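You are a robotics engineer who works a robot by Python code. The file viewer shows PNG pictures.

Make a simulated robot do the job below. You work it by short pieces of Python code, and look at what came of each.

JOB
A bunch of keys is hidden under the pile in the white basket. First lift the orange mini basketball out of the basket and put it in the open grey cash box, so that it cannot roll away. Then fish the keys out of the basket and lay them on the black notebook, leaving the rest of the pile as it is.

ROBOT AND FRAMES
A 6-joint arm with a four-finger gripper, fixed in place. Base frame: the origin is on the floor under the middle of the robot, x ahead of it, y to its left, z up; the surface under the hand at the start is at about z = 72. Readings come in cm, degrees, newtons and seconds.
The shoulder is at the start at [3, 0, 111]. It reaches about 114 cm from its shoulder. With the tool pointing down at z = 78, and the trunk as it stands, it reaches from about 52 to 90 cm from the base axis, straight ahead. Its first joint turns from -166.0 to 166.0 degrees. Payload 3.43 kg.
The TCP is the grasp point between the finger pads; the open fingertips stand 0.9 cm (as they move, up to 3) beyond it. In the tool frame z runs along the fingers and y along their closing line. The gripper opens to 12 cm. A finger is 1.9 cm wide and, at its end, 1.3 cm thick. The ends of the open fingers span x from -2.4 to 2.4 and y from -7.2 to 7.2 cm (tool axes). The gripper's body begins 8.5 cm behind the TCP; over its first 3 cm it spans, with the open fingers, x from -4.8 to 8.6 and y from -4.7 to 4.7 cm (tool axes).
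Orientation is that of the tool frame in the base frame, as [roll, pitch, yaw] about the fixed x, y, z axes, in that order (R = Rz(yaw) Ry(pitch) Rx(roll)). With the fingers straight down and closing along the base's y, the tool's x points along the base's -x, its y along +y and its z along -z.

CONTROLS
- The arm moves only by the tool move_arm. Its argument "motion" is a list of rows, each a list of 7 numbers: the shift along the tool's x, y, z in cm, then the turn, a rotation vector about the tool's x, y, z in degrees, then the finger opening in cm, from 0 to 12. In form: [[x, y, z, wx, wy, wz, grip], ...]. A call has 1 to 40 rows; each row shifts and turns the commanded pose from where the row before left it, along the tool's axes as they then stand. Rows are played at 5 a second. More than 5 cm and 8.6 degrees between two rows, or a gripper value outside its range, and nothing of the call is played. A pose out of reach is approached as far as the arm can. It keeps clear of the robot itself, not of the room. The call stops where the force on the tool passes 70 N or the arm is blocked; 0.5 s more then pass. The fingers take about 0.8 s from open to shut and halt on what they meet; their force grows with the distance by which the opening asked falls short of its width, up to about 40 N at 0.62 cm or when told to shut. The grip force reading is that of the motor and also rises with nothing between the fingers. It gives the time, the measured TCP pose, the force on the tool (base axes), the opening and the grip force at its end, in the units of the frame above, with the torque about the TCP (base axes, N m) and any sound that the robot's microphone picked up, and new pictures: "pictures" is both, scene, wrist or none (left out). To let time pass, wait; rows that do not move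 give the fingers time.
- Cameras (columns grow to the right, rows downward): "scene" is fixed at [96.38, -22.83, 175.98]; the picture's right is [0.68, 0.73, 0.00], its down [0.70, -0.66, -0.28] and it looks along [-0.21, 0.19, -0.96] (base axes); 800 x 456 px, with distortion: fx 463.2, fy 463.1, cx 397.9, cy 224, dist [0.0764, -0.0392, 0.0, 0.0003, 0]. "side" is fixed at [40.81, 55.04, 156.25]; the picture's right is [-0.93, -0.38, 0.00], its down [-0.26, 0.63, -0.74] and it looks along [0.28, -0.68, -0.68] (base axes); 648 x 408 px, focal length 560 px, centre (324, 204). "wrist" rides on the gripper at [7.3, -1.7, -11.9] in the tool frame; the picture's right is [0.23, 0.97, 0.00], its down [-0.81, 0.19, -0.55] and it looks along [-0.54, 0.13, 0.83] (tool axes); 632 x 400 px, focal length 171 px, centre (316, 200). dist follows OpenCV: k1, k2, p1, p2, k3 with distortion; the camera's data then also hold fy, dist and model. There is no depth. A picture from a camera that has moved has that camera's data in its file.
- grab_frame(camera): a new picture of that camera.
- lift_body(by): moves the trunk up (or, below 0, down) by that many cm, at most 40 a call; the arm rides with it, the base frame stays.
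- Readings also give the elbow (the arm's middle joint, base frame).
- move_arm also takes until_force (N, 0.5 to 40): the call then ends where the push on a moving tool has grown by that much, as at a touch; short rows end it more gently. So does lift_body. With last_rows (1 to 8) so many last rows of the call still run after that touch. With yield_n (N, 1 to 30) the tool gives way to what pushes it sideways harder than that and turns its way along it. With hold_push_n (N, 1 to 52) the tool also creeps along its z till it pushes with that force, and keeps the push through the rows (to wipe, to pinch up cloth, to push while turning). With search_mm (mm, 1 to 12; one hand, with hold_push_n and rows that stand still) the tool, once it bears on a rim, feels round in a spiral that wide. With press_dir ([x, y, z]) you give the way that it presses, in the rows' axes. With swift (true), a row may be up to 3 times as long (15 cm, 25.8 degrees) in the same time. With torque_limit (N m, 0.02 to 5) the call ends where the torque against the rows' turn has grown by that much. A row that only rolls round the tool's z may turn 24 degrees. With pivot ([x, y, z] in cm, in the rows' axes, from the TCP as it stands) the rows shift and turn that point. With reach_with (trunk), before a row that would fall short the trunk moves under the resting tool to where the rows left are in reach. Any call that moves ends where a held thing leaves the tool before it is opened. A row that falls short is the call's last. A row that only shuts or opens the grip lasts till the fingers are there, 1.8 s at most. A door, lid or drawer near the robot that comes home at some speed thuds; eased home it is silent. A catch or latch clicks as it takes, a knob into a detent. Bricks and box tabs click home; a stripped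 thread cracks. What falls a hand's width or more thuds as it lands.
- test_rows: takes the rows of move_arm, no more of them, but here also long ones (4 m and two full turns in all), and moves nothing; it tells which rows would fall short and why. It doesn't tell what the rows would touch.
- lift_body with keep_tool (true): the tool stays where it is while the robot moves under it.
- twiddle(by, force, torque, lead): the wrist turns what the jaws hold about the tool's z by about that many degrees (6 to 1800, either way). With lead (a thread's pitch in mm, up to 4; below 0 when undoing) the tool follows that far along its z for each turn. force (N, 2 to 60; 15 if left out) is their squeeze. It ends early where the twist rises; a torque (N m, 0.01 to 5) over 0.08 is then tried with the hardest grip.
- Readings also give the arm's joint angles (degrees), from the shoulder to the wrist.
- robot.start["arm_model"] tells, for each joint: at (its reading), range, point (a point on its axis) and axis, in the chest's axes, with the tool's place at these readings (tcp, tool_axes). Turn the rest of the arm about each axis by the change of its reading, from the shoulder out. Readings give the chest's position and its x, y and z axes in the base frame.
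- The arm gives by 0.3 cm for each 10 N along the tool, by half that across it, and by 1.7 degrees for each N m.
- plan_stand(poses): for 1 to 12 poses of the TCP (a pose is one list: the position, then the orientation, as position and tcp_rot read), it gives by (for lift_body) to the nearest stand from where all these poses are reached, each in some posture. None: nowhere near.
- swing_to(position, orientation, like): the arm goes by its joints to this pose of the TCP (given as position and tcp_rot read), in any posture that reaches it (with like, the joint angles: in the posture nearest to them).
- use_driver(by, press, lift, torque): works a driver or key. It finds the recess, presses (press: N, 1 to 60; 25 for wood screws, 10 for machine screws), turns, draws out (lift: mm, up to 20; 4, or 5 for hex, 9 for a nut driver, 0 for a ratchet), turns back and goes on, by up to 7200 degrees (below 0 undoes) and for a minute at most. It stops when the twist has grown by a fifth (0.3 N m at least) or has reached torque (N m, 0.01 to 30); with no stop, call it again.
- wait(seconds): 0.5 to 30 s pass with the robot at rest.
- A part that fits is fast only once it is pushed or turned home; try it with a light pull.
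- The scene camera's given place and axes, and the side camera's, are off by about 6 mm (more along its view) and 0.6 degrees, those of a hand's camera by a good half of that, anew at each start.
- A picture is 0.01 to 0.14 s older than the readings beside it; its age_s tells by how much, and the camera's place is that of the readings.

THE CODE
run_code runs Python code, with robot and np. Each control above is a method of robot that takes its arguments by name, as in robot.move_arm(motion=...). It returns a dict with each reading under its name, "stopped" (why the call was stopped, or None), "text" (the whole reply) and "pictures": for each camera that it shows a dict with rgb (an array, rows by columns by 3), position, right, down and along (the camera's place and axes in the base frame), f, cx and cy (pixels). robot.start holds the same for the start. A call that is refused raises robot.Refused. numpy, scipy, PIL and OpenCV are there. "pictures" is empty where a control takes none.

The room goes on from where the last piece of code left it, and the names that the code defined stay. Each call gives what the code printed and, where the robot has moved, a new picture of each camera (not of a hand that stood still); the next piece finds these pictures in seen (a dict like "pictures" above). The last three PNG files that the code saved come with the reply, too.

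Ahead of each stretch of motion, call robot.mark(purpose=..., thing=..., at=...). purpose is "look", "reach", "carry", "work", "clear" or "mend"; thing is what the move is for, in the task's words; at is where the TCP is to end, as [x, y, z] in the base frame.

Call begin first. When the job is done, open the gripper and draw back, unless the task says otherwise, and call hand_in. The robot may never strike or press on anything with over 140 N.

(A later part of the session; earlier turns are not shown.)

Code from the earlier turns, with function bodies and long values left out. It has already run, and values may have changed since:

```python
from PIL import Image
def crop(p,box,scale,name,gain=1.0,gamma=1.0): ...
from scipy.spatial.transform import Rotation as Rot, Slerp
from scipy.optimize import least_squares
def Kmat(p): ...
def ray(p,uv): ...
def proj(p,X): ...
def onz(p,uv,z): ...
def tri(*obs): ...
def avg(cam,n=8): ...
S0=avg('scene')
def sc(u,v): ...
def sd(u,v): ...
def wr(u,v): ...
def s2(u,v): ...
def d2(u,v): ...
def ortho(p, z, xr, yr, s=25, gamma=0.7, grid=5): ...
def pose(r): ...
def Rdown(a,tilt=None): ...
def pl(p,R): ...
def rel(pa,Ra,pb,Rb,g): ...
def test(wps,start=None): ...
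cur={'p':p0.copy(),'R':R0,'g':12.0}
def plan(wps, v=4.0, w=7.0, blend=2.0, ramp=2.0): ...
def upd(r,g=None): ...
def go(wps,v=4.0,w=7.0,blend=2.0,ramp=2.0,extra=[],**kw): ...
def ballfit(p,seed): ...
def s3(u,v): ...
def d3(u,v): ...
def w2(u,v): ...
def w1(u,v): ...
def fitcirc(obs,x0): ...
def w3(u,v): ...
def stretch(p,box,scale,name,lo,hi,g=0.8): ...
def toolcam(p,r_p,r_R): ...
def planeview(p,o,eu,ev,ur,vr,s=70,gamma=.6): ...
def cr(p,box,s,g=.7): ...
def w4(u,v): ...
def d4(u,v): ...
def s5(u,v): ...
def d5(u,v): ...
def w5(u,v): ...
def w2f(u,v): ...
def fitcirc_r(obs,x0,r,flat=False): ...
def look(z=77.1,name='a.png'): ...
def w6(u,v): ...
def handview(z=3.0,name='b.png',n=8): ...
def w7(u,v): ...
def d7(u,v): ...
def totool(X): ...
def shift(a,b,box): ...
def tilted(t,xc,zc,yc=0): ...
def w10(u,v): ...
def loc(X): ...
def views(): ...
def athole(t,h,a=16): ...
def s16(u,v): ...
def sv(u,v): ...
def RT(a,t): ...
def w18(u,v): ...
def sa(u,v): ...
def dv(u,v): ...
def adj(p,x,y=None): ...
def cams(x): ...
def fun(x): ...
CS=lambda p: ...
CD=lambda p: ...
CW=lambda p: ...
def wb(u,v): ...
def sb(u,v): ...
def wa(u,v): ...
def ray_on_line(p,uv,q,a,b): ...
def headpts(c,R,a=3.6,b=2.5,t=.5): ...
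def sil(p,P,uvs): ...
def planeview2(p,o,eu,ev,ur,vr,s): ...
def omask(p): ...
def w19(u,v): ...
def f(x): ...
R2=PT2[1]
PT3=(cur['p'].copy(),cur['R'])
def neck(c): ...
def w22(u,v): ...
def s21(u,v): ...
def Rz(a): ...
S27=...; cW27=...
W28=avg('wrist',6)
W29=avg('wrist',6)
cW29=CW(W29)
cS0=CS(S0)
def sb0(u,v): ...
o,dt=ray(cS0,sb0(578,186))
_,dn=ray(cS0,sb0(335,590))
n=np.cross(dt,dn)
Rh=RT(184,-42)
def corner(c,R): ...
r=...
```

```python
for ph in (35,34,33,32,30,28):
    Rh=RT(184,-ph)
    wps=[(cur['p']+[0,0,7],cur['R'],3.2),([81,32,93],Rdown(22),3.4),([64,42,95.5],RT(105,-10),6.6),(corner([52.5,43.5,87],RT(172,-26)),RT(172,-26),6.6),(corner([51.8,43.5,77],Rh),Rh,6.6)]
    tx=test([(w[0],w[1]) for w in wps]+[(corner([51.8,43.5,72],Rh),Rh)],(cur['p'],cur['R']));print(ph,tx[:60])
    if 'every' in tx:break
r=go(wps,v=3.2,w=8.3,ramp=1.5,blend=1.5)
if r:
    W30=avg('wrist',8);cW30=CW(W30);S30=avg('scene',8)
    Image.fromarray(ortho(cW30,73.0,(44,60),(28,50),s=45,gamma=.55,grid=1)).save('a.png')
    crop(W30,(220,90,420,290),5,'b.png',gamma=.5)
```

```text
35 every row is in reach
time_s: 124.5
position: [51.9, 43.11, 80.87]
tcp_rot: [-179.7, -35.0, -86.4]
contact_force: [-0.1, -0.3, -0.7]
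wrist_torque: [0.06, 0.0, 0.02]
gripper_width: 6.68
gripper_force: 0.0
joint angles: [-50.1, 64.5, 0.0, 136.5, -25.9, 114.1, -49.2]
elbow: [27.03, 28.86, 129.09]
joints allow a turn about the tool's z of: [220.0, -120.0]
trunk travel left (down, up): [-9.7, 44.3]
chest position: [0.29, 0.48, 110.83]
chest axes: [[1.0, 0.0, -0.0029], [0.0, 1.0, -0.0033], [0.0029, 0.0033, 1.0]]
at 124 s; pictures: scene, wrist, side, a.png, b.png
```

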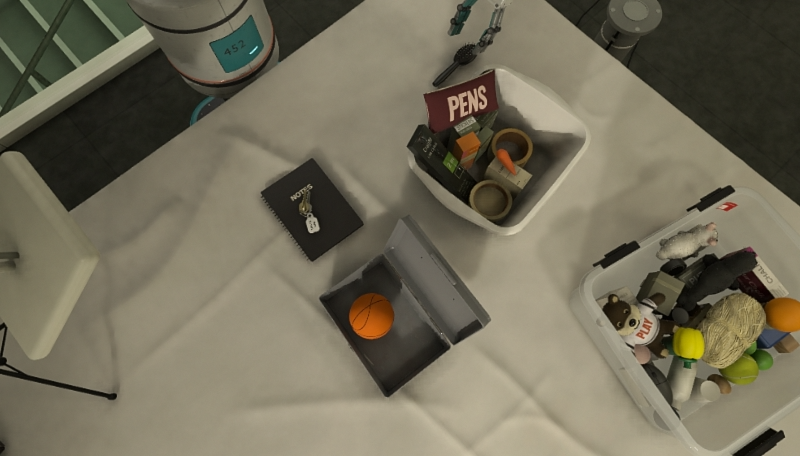

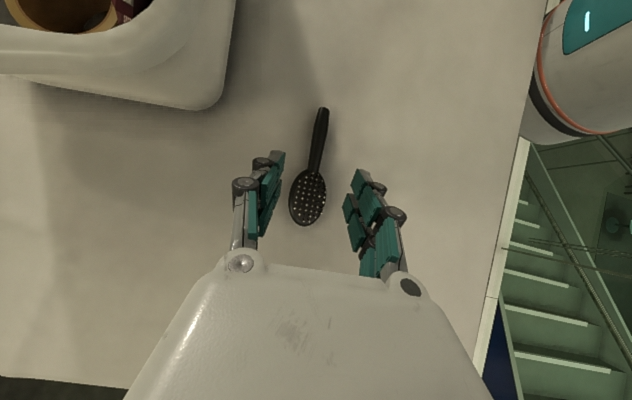

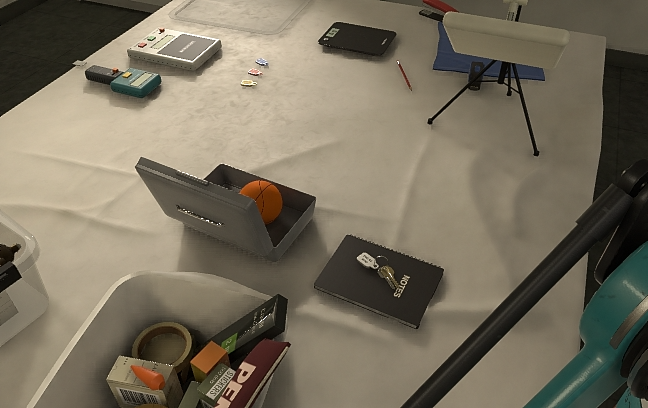

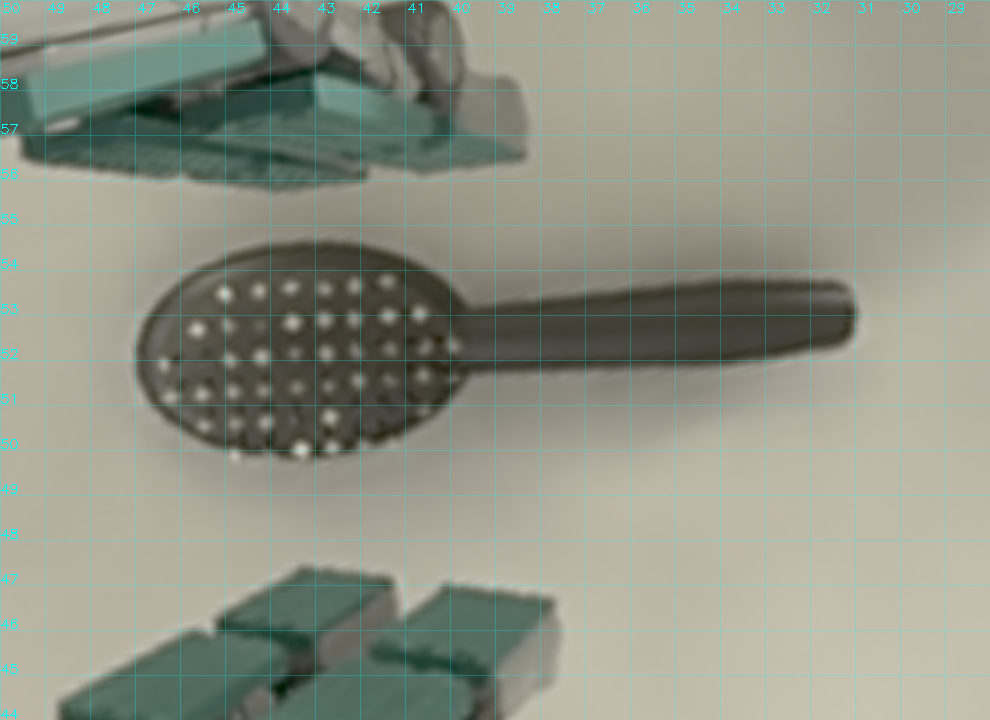

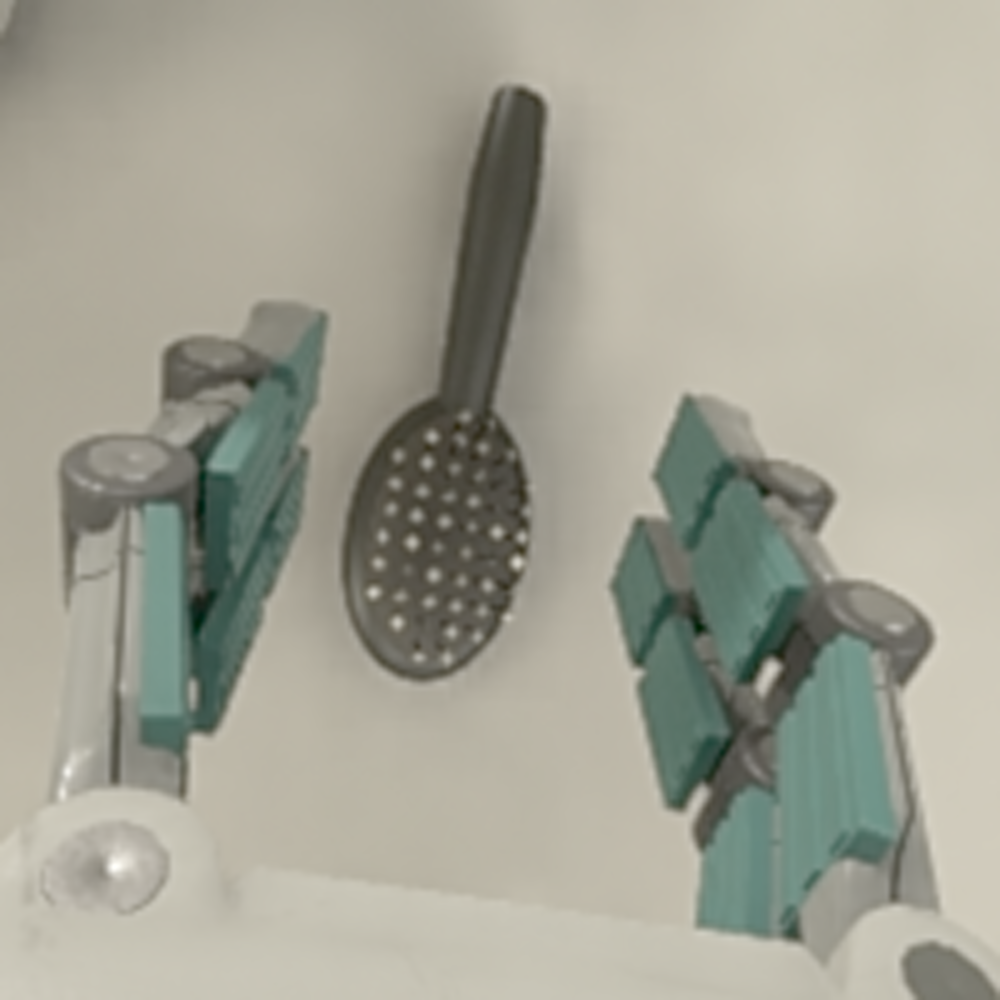

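```python
r=go([(corner([52.2,43.55,73.6],Rh),Rh,6.0)],v=1.3,ramp=1)
r=go([(corner([52.2,43.55,72.1],Rh),Rh,6.0)],v=0.3,ramp=0,until_force=2.5)
print(cur['p']+cur['R'].apply([-2.4,0,2.95]))
r=robot.move_arm(motion=[[0,0,0,0,0,0,5.2],[0,0,0,0,0,0,4.15]]);upd(r,4.15)
W31=avg('wrist',8);cW31=CW(W31);ph_,Rh_=cur['p'].copy(),cur['R']
Image.fromarray(ortho(cW31,72.9,(44,60),(28,50),s=45,gamma=.55,grid=1)).save('a.png')
crop(W31,(220,60,420,290),4,'b.png',gamma=.5)
```

```text
time_s: 125.9
position: [52.29, 43.31, 77.28]
tcp_rot: [179.8, -34.9, -85.9]
contact_force: [-0.8, -0.6, 0.4]
wrist_torque: [0.01, 0.01, -0.01]
gripper_width: 6.1
gripper_force: 0.2
joint angles: [-49.9, 68.7, 0.0, 137.9, -25.9, 114.2, -49.8]
elbow: [27.88, 29.29, 126.02]
joints allow a turn about the tool's z of: [220.0, -120.0]
trunk travel left (down, up): [-9.7, 44.3]
chest position: [0.29, 0.49, 110.82]
chest axes: [[1.0, 0.0, -0.0029], [0.0, 1.0, -0.0034], [0.0029, 0.0034, 1.0]]
time_s: 127.3
position: [52.15, 43.28, 75.89]
tcp_rot: [179.8, -34.9, -85.9]
contact_force: [0.1, 0.2, -0.8]
wrist_torque: [-0.01, -0.02, -0.03]
gripper_width: 6.1
gripper_force: 0.0
joint angles: [-49.9, 70.1, 0.0, 138.9, -25.9, 114.2, -49.9]
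elbow: [28.24, 29.77, 125.31]
joints allow a turn about the tool's z of: [220.0, -120.0]
trunk travel left (down, up): [-9.7, 44.3]
chest position: [0.3, 0.49, 110.82]
chest axes: [[1.0, 0.0, -0.0029], [0.0, 1.0, -0.0035], [0.0029, 0.0035, 1.0]]
[52.12 43.56 72.1 ]
time_s: 128.5
position: [52.05, 43.41, 75.95]
tcp_rot: [-179.9, -35.0, -85.9]
contact_force: [-0.9, 0.3, -0.6]
mean force: [0.12, -0.05, -0.08]
wrist_torque: [0.0, 0.02, 0.0]
gripper_width: 4.92
gripper_force: 38.5
joint angles: [-50.0, 69.9, 0.0, 139.0, -25.8, 114.0, -49.7]
elbow: [27.97, 29.91, 125.47]
joints allow a turn about the tool's z of: [220.0, -120.0]
trunk travel left (down, up): [-9.7, 44.3]
chest position: [0.29, 0.49, 110.82]
chest axes: [[1.0, 0.0, -0.0029], [0.0, 1.0, -0.0035], [0.0029, 0.0035, 1.0]]
at 129 s; pictures: scene, wrist, side, a.png, b.png
```

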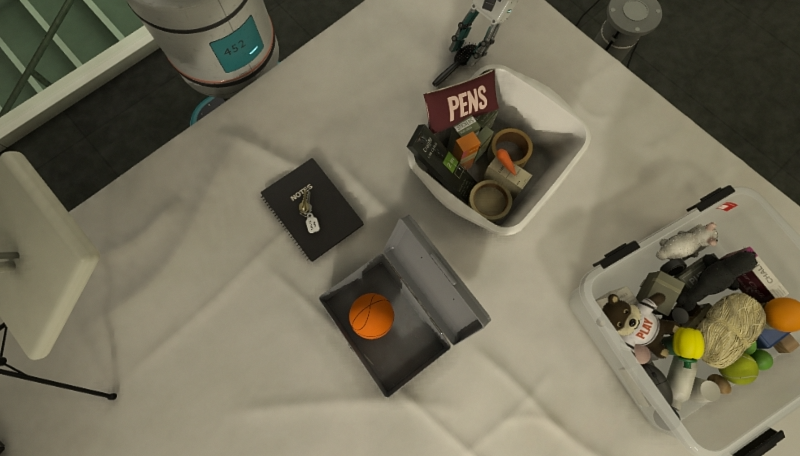

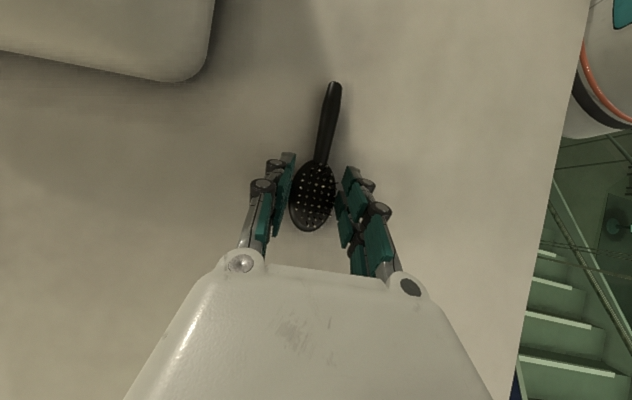

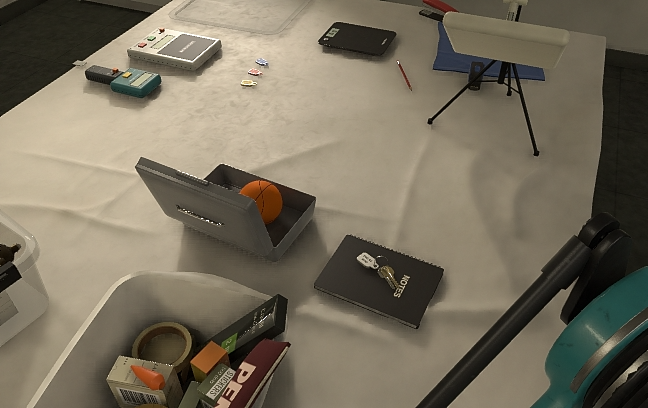

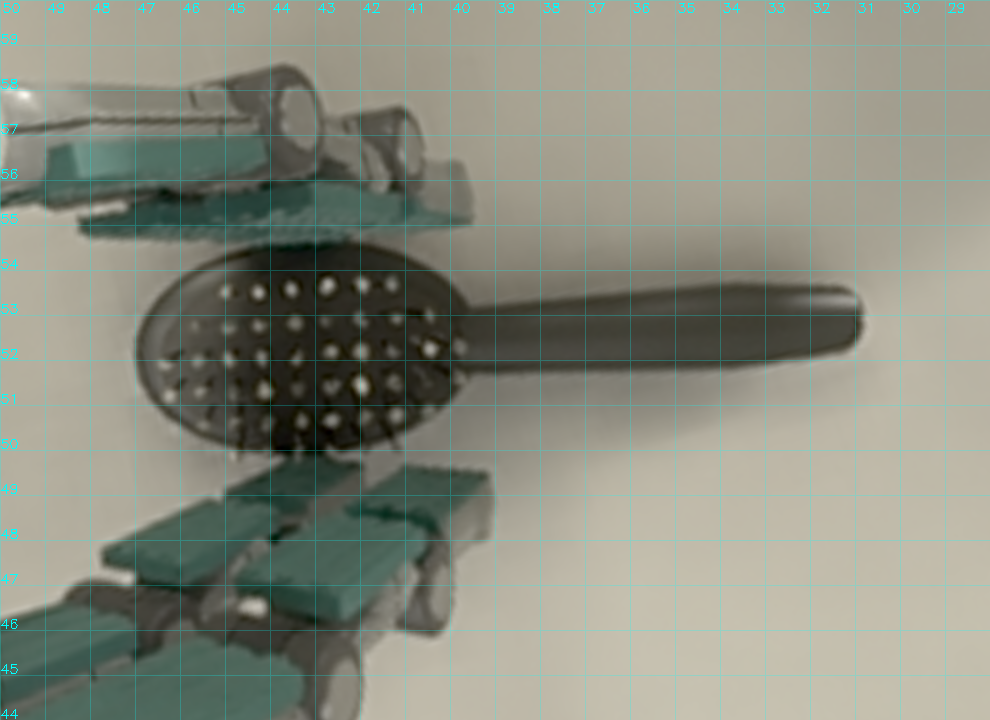

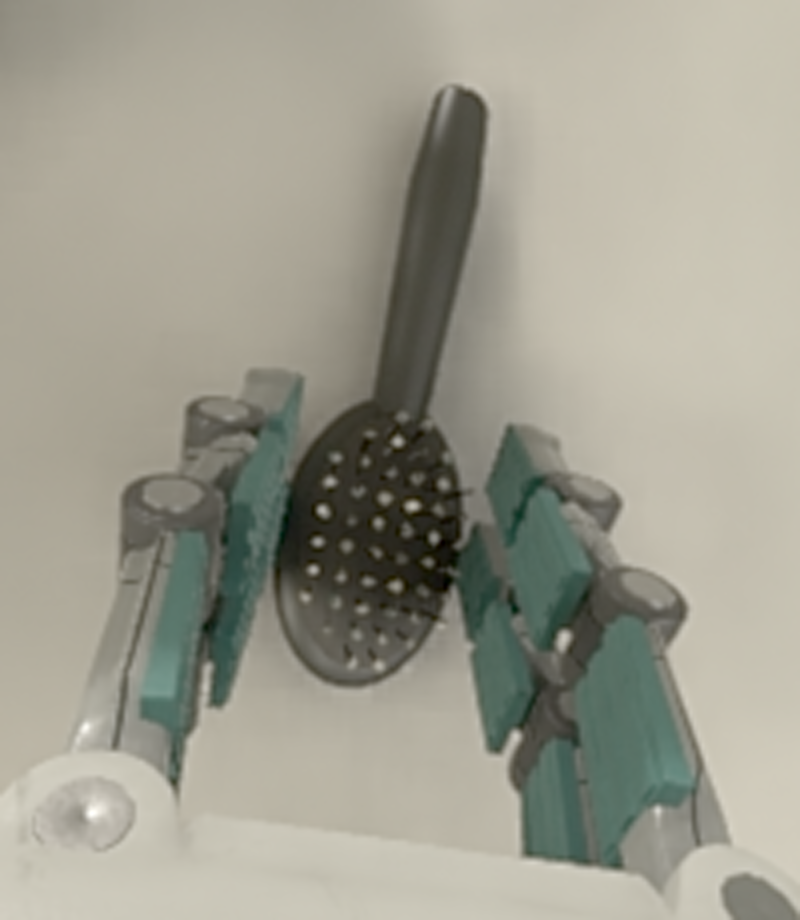

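```python
Fo=np.array([52.92,30.85,72.7]);Ti=np.array([52.05,47.0,72.7])
ax=(Ti-Fo)/np.linalg.norm(Ti-Fo);nz=np.array([0,0,1.])
Bt=Rh_.inv()*Rot.from_matrix(np.array([ax,np.cross(nz,ax),nz]).T);Ft=Rh_.inv().apply(Fo-ph_)
def brush(foot,el,az=96.5):
    R=Rot.from_euler('ZY',[az,-el],degrees=True)*Bt.inv()
    return np.array(foot,float)-R.apply(Ft),R
def axis(el,az=96.5): return Rot.from_euler('ZY',[az,-el],degrees=True).apply([1,0,0])
FF=np.array([74.6,34.8,72.5])
robot.mark(purpose='mend',thing='hairbrush from the pile',at=[float(v) for v in brush(FF,72)[0]])
g=4.15
wps=[(*brush(Fo+[0,0,3],0,93),g),(*brush([53.5,36,83],28,94),g),(*brush([58,40.5,90],52,95),g),(*brush([71,40,90],72),g),(*brush(FF+axis(75)*14,75),g),(*brush(FF+axis(75)*7,75),g)]
print(test([(w[0],w[1]) for w in wps]+[brush(FF,74),brush(FF,70)],(cur['p'],cur['R'])))
r=go(wps[:2],v=2.6,w=6,ramp=2,blend=1)
W32=avg('wrist',4);print(shift(W31,W32,(300,70,360,235)))
```

```text
every row is in reach
time_s: 130.8
position: [52.8, 45.57, 91.8]
tcp_rot: [-179.3, -7.1, -85.3]
contact_force: [0.1, -0.4, 0.3]
wrist_torque: [-0.01, 0.0, -0.03]
gripper_width: 4.92
gripper_force: 38.9
joint angles: [-44.5, 44.3, 0.0, 129.6, -5.8, 93.9, -50.4]
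elbow: [23.79, 20.53, 140.82]
joints allow a turn about the tool's z of: [220.0, -120.0]
trunk travel left (down, up): [-9.7, 44.3]
chest position: [0.28, 0.43, 110.82]
chest axes: [[1.0, 0.0, -0.0028], [0.0, 1.0, -0.0029], [0.0028, 0.0029, 1.0]]
[ 0.23 -0.03]
at 131 s; pictures: scene, wrist, side
```

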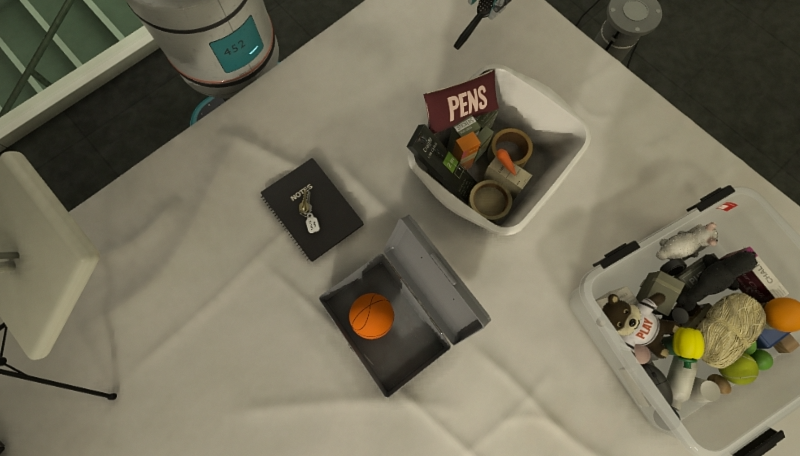

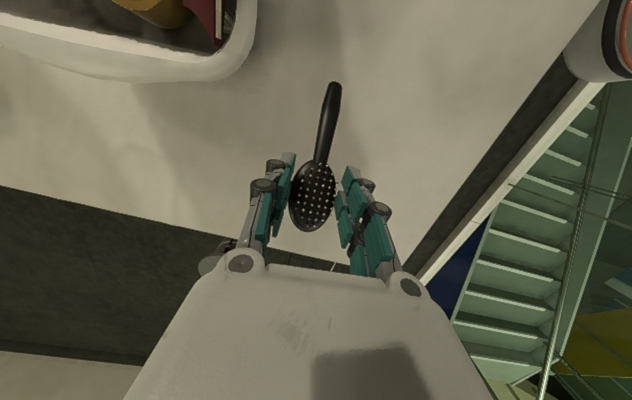

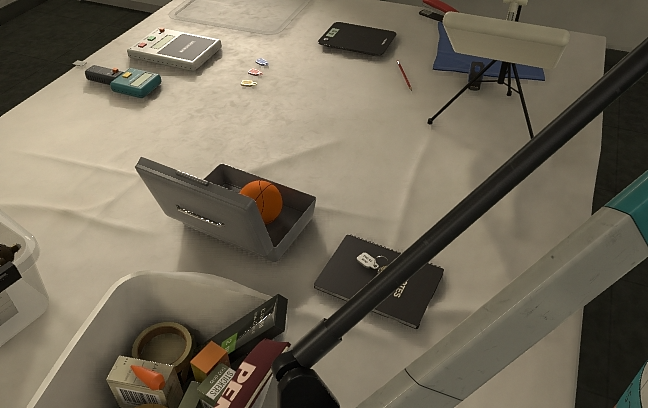

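```python
wps=[(*brush([57,40.5,90],50,95),g),(*brush([70,39,90.5],72),g),(*brush(FF+axis(75)*15+[0,-0.8,0],75),g),(*brush(FF+axis(75)*5.5,75),g)]
r=go(wps,v=2.6,w=6,ramp=2.5,blend=1.2)
if r:
    W33=avg('wrist',8);cW33=CW(W33);S33=avg('scene',8)
    print('foot',cur['p']+cur['R'].apply(Ft))
    crop(W33,(200,10,460,260),4,'a.png',gamma=.55);crop(S33,(460,30,590,190),6,'b.png',gamma=.55)
```

```text
time_s: 134.9
position: [74.23, 36.14, 90.78]
tcp_rot: [-178.6, 39.9, -82.5]
contact_force: [-0.6, 0.3, -0.4]
wrist_torque: [0.0, 0.02, -0.02]
gripper_width: 4.92
gripper_force: 38.7
joint angles: [-15.8, 57.2, 0.0, 128.3, 39.6, 83.1, -83.7]
elbow: [36.8, 9.6, 133.47]
joints allow a turn about the tool's z of: [250.0, -80.0]
trunk travel left (down, up): [-9.7, 44.3]
chest position: [0.56, 0.31, 110.84]
chest axes: [[1.0, 0.0, -0.0041], [0.0, 1.0, -0.0018], [0.0041, 0.0018, 1.0]]
foot [74.44 36.02 77.78]
at 135 s; pictures: scene, wrist, side, a.png, b.png
```

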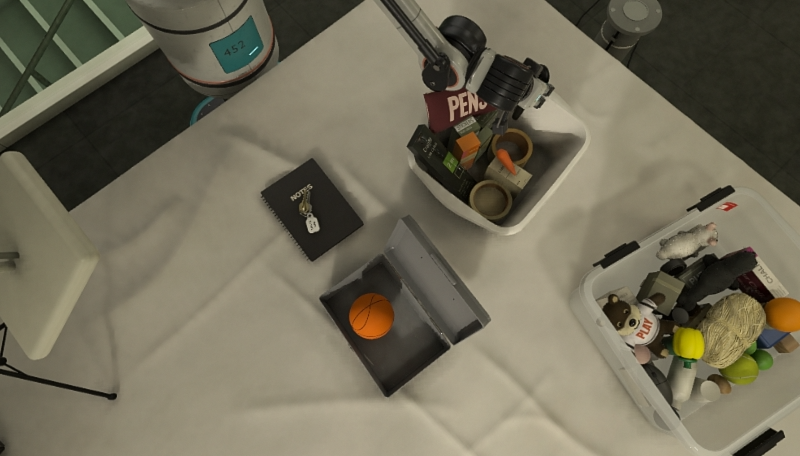

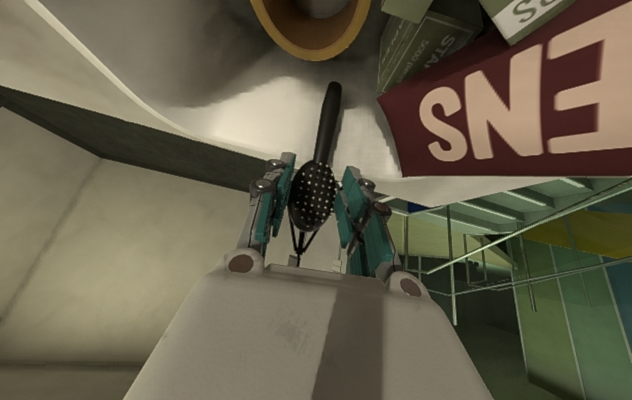

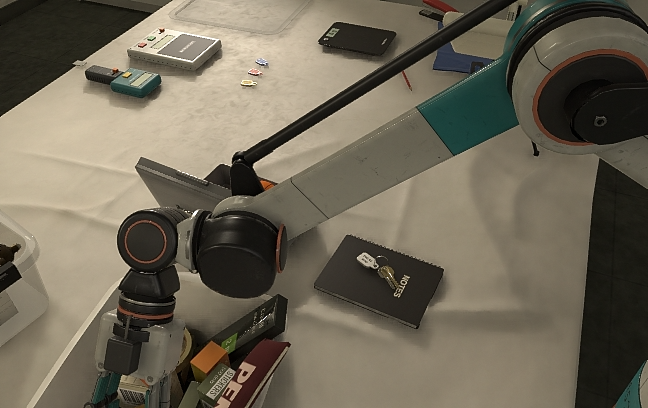

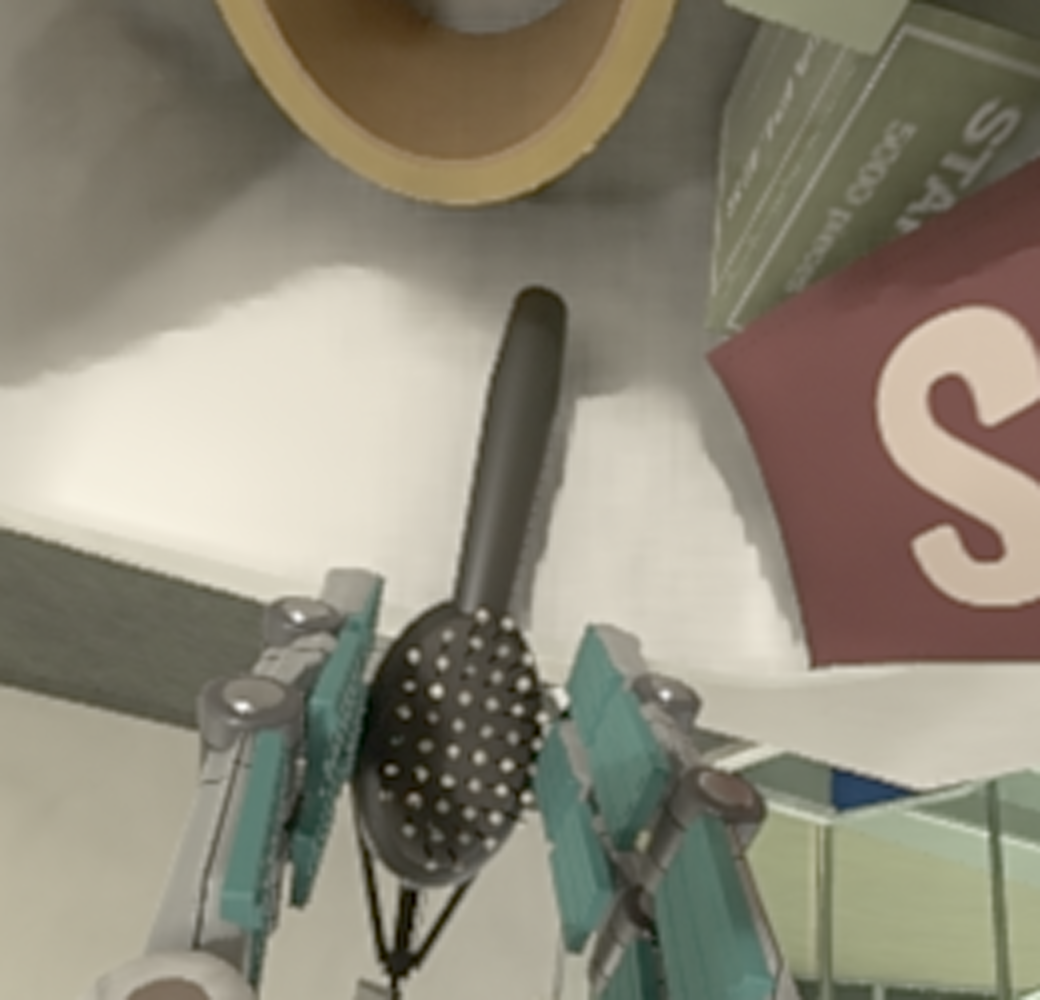

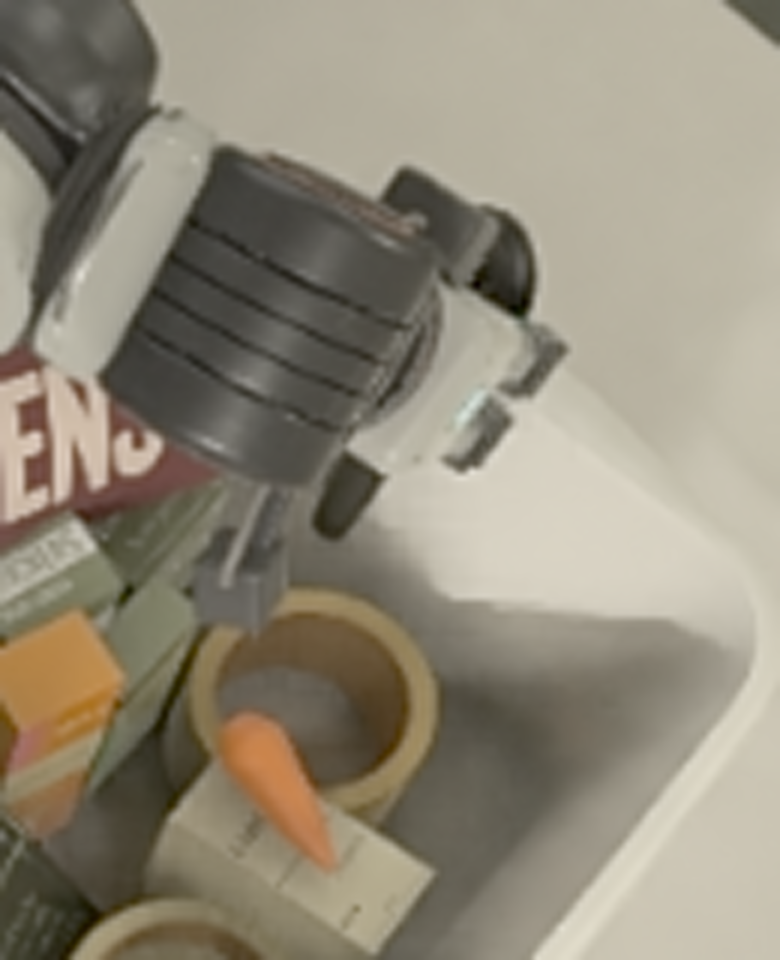

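```python
print(tri((cW33,(200+538.5/4-.5,10+290.5/4-.5)),(CS(S33),(460+325.5/6-.5,30+534.5/6-.5))))
r=go([(*brush(FF+axis(74)*1.6,74),g)],v=1.0,ramp=1,until_force=3)
if r and r['stopped'] is None:
    r=go([(*brush(FF+[0,0,.2],74),g),(*brush(FF+[0,0,-0.9],74),g)],v=0.22,ramp=0,blend=.1,until_force=2.2)
print('foot',cur['p']+cur['R'].apply(Ft))
W34=avg('wrist',8);S34=avg('scene',8)
crop(W34,(200,10,460,260),4,'a.png',gamma=.6);crop(S34,(460,30,590,190),6,'b.png',gamma=.55)
```

```text
(array([74.81, 34.91, 79.45]), array([0.16, 0.16]))
time_s: 136.9
position: [74.35, 35.63, 87.01]
tcp_rot: [-179.0, 39.3, -82.7]
contact_force: [-1.1, -0.6, 0.6]
wrist_torque: [0.0, 0.0, 0.01]
gripper_width: 4.92
gripper_force: 38.9
joint angles: [-15.6, 60.6, 0.0, 131.1, 38.9, 83.5, -83.7]
elbow: [37.85, 9.78, 131.22]
joints allow a turn about the tool's z of: [250.0, -80.0]
trunk travel left (down, up): [-9.7, 44.3]
chest position: [0.56, 0.31, 110.84]
chest axes: [[1.0, 0.0, -0.0041], [0.0, 1.0, -0.0018], [0.0041, 0.0018, 1.0]]
time_s: 139.5
position: [74.34, 35.18, 85.49]
tcp_rot: [-178.8, 38.9, -82.4]
contact_force: [-0.4, -0.2, -1.7]
wrist_torque: [0.0, -0.08, 0.01]
gripper_width: 4.92
gripper_force: 38.9
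joint angles: [-15.3, 61.9, 0.0, 132.4, 38.6, 83.9, -84.3]
elbow: [38.33, 9.86, 130.59]
joints allow a turn about the tool's z of: [250.0, -80.0]
trunk travel left (down, up): [-9.7, 44.3]
chest position: [0.55, 0.31, 110.84]
chest axes: [[1.0, 0.0, -0.0041], [0.0, 1.0, -0.0018], [0.0041, 0.0018, 1.0]]
stopped in row 10: the force on the tool changed by as much as was asked; the commanded pose now lies on the row's line, as far along as the tool got
foot [74.55 34.83 72.49]
at 139 s; pictures: scene, wrist, side, a.png, b.png
```

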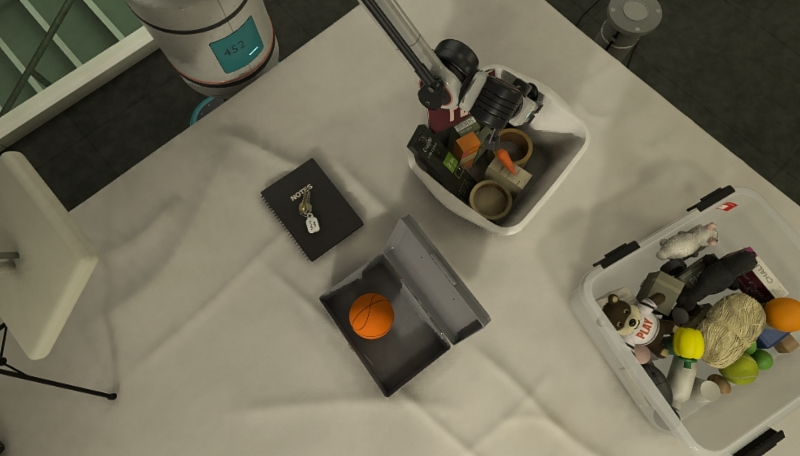

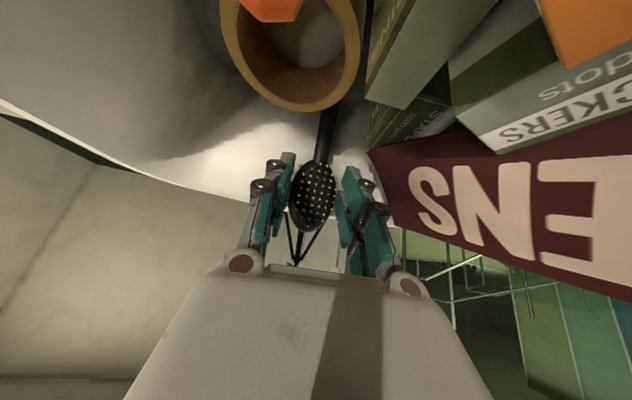

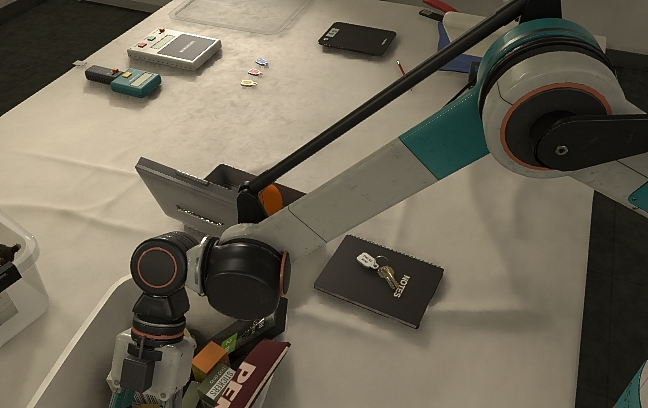

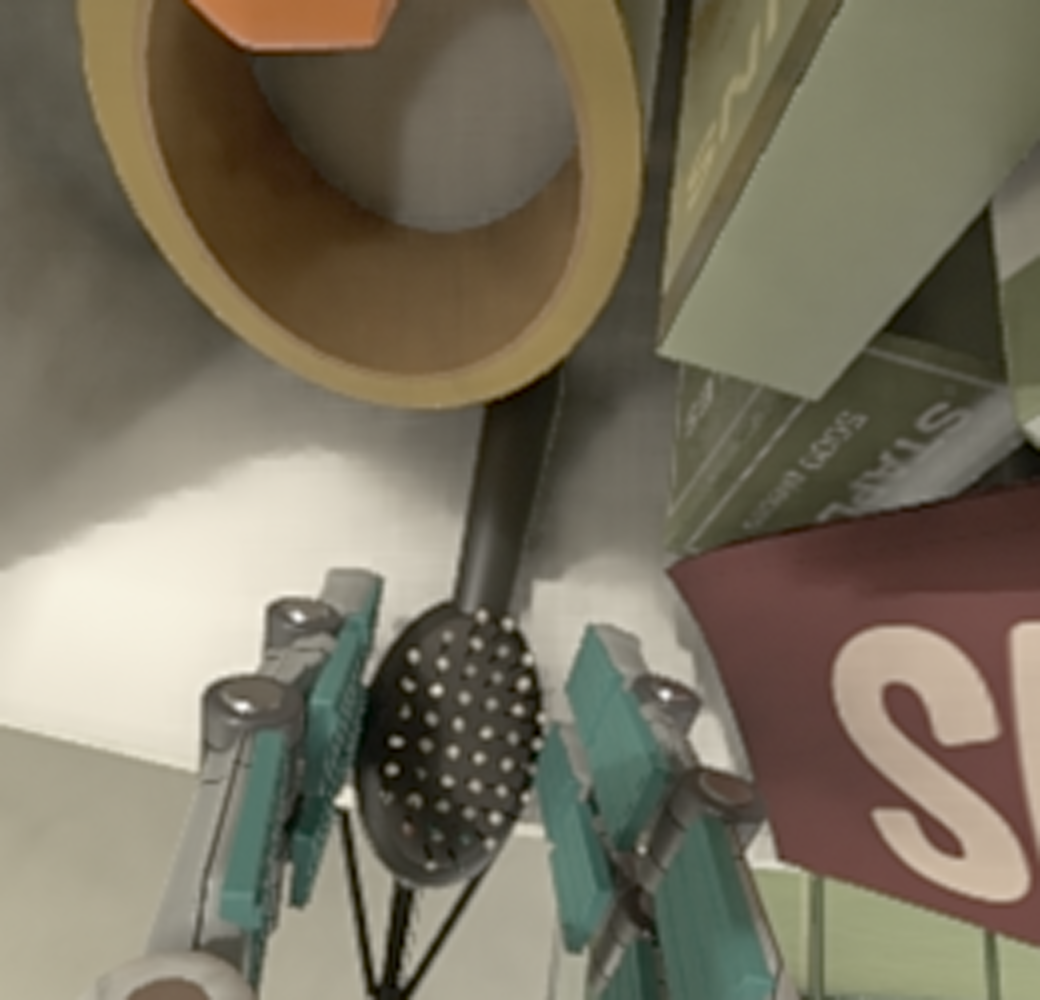

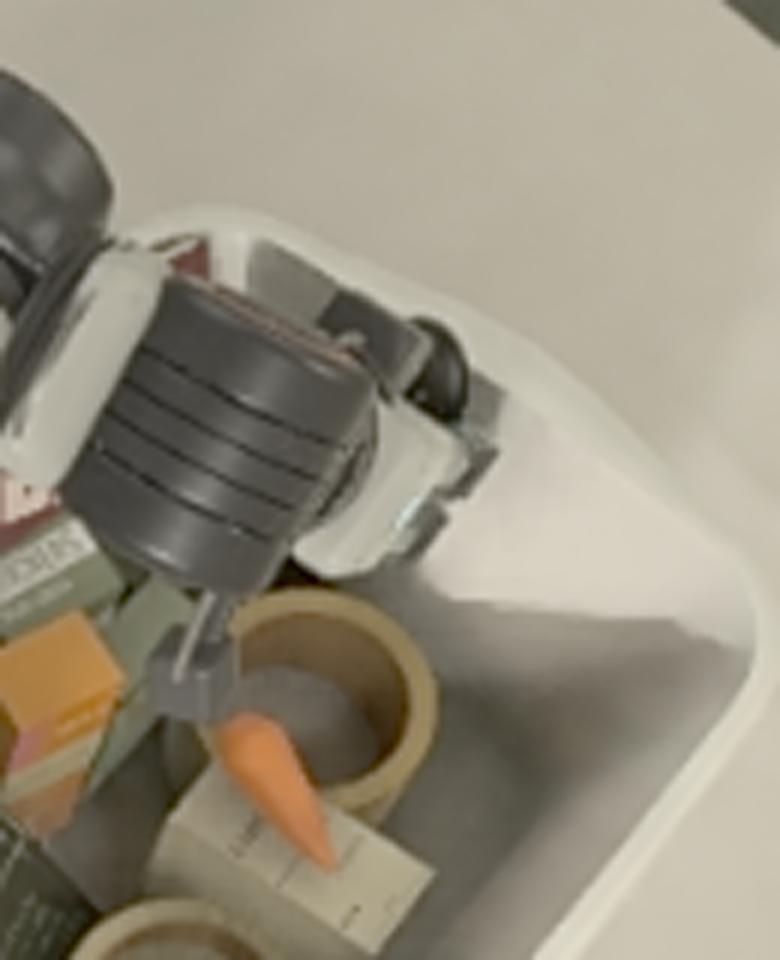

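```python
F1=cur['p']+cur['R'].apply(Ft)
r=go([(*brush(F1,68.5),g)],v=0.2,w=0.6,ramp=0,until_force=2.0)
print('foot',cur['p']+cur['R'].apply(Ft),(cur['R']*Bt).as_euler('ZYX',degrees=True),(cur['R']*Bt).apply([1,0,0]))
W35=avg('wrist',8);S35=avg('scene',8)
crop(W35,(200,10,460,260),4,'a.png',gamma=.6);crop(S35,(460,30,590,190),6,'b.png',gamma=.55)
```

```text
time_s: 140.7
position: [74.21, 35.42, 85.38]
tcp_rot: [-178.6, 37.6, -82.0]
contact_force: [-0.1, 0.5, -0.7]
wrist_torque: [-0.03, 0.04, 0.01]
gripper_width: 4.92
gripper_force: 39.6
joint angles: [-15.7, 61.5, 0.0, 132.1, 37.2, 83.6, -83.9]
elbow: [38.13, 9.93, 131.17]
joints allow a turn about the tool's z of: [250.0, -80.0]
trunk travel left (down, up): [-9.7, 44.3]
chest position: [0.55, 0.31, 110.84]
chest axes: [[1.0, 0.0, -0.0041], [-0.0001, 1.0, -0.0018], [0.0041, 0.0018, 1.0]]
stopped in row 4: the force on the tool changed by as much as was asked; the commanded pose now lies on the row's line, as far along as the tool got
foot [74.49 34.79 72.4 ] [ 97.09 -72.61  -0.2 ] [-0.04  0.3   0.95]
at 141 s; pictures: scene, wrist, side, a.png, b.png
```

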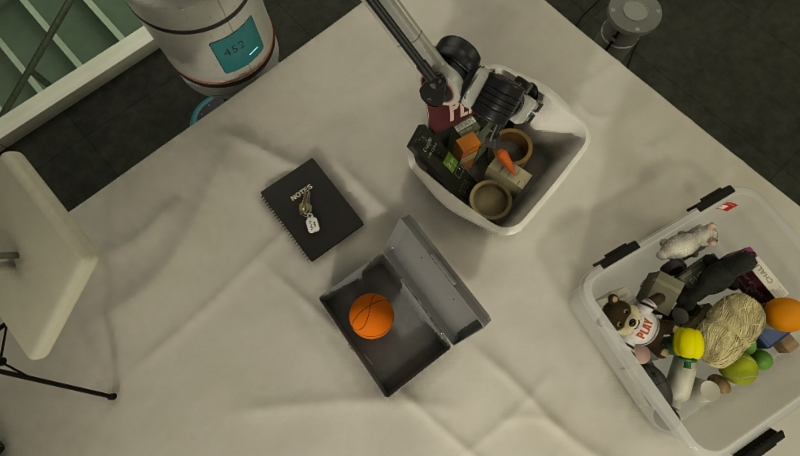

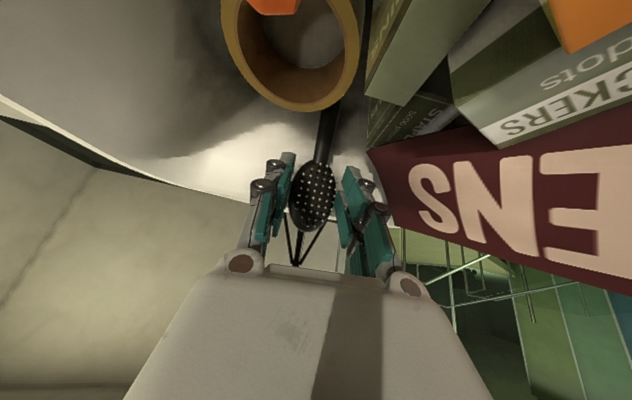

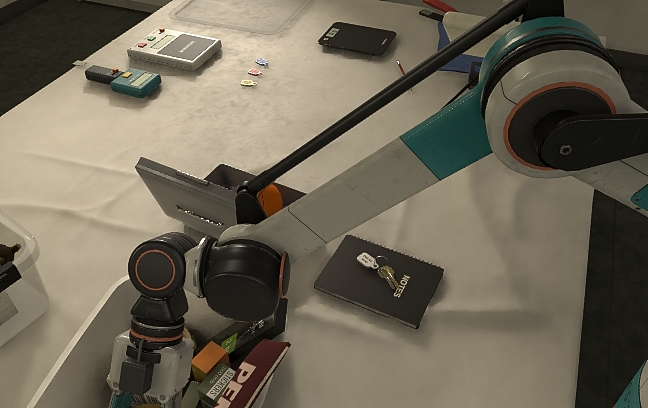

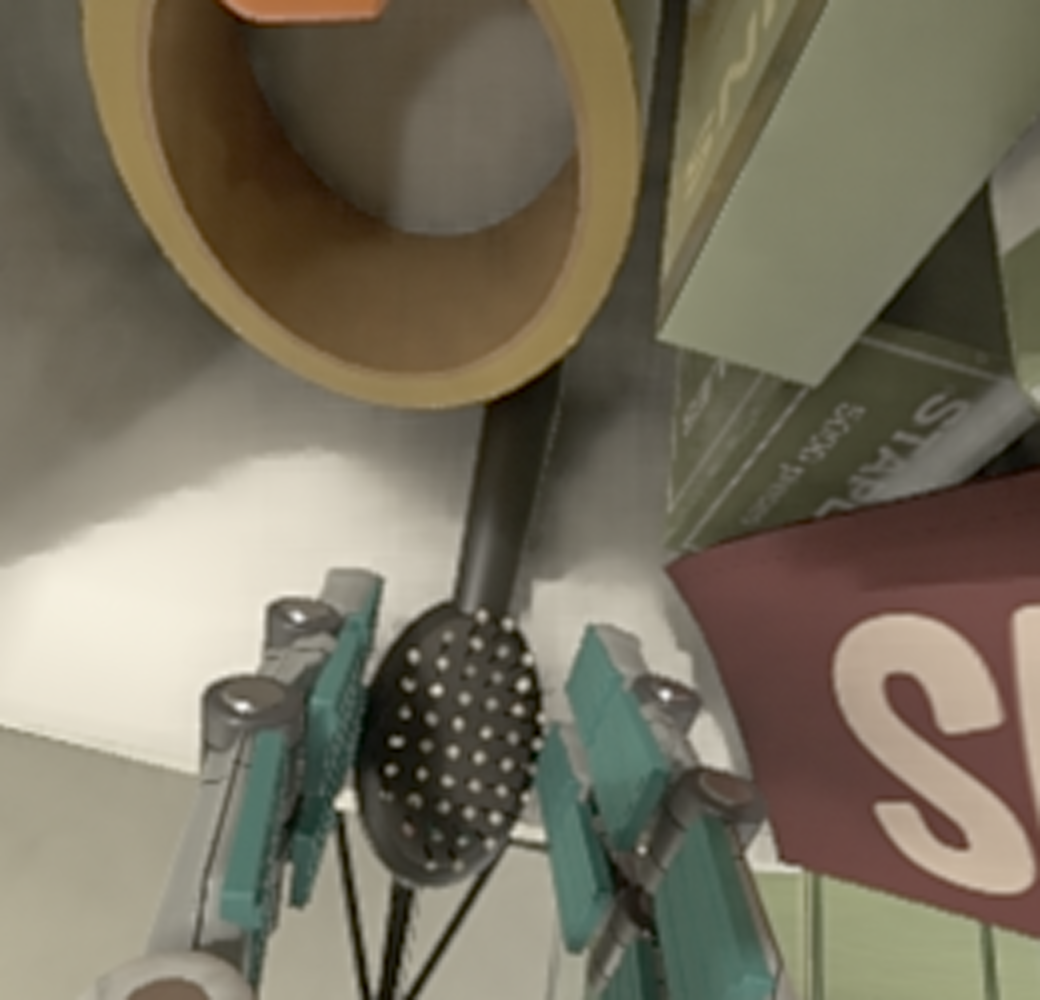

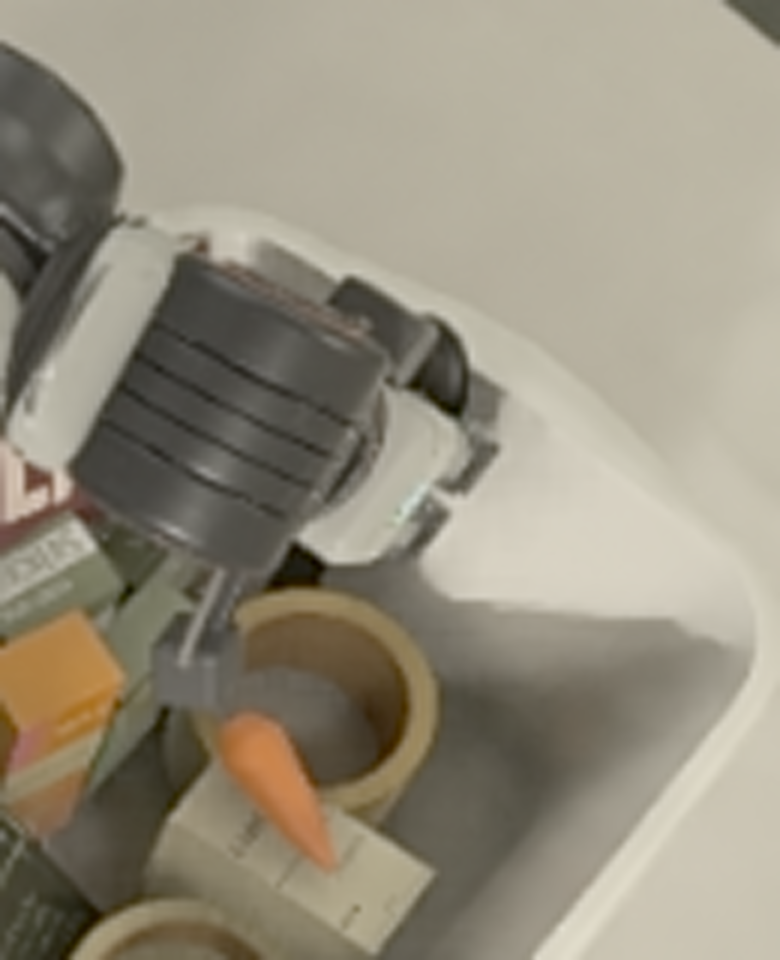

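```python
robot.mark(purpose='clear',thing='hairbrush from the pile',at=[74,22,104])
r=robot.move_arm(motion=[[0,0,0,0,0,0,4.9],[0,0,0,0,0,0,6.2]]);upd(r,6.2)
W36=avg('wrist',8);S36=avg('scene',8)
print(shift(W35,W36,(300,150,332,225)))
crop(W36,(200,10,460,260),4,'a.png',gamma=.6);crop(S36,(460,30,590,190),6,'b.png',gamma=.55)
```

```text
time_s: 141.2
position: [74.25, 35.46, 85.41]
tcp_rot: [-178.3, 37.2, -81.9]
contact_force: [0.3, -0.3, -0.8]
mean force: [-0.1, -0.4, -0.09]
wrist_torque: [0.03, -0.01, 0.03]
gripper_width: 6.13
gripper_force: 0.1
joint angles: [-15.9, 61.4, 0.0, 132.0, 36.7, 83.5, -83.9]
elbow: [38.02, 10.03, 130.78]
joints allow a turn about the tool's z of: [250.0, -80.0]
trunk travel left (down, up): [-9.7, 44.3]
chest position: [0.54, 0.31, 110.84]
chest axes: [[1.0, 0.0, -0.004], [0.0, 1.0, -0.0018], [0.004, 0.0018, 1.0]]
[ 0.3  -0.19]
at 141 s; pictures: scene, wrist, side, a.png, b.png
```

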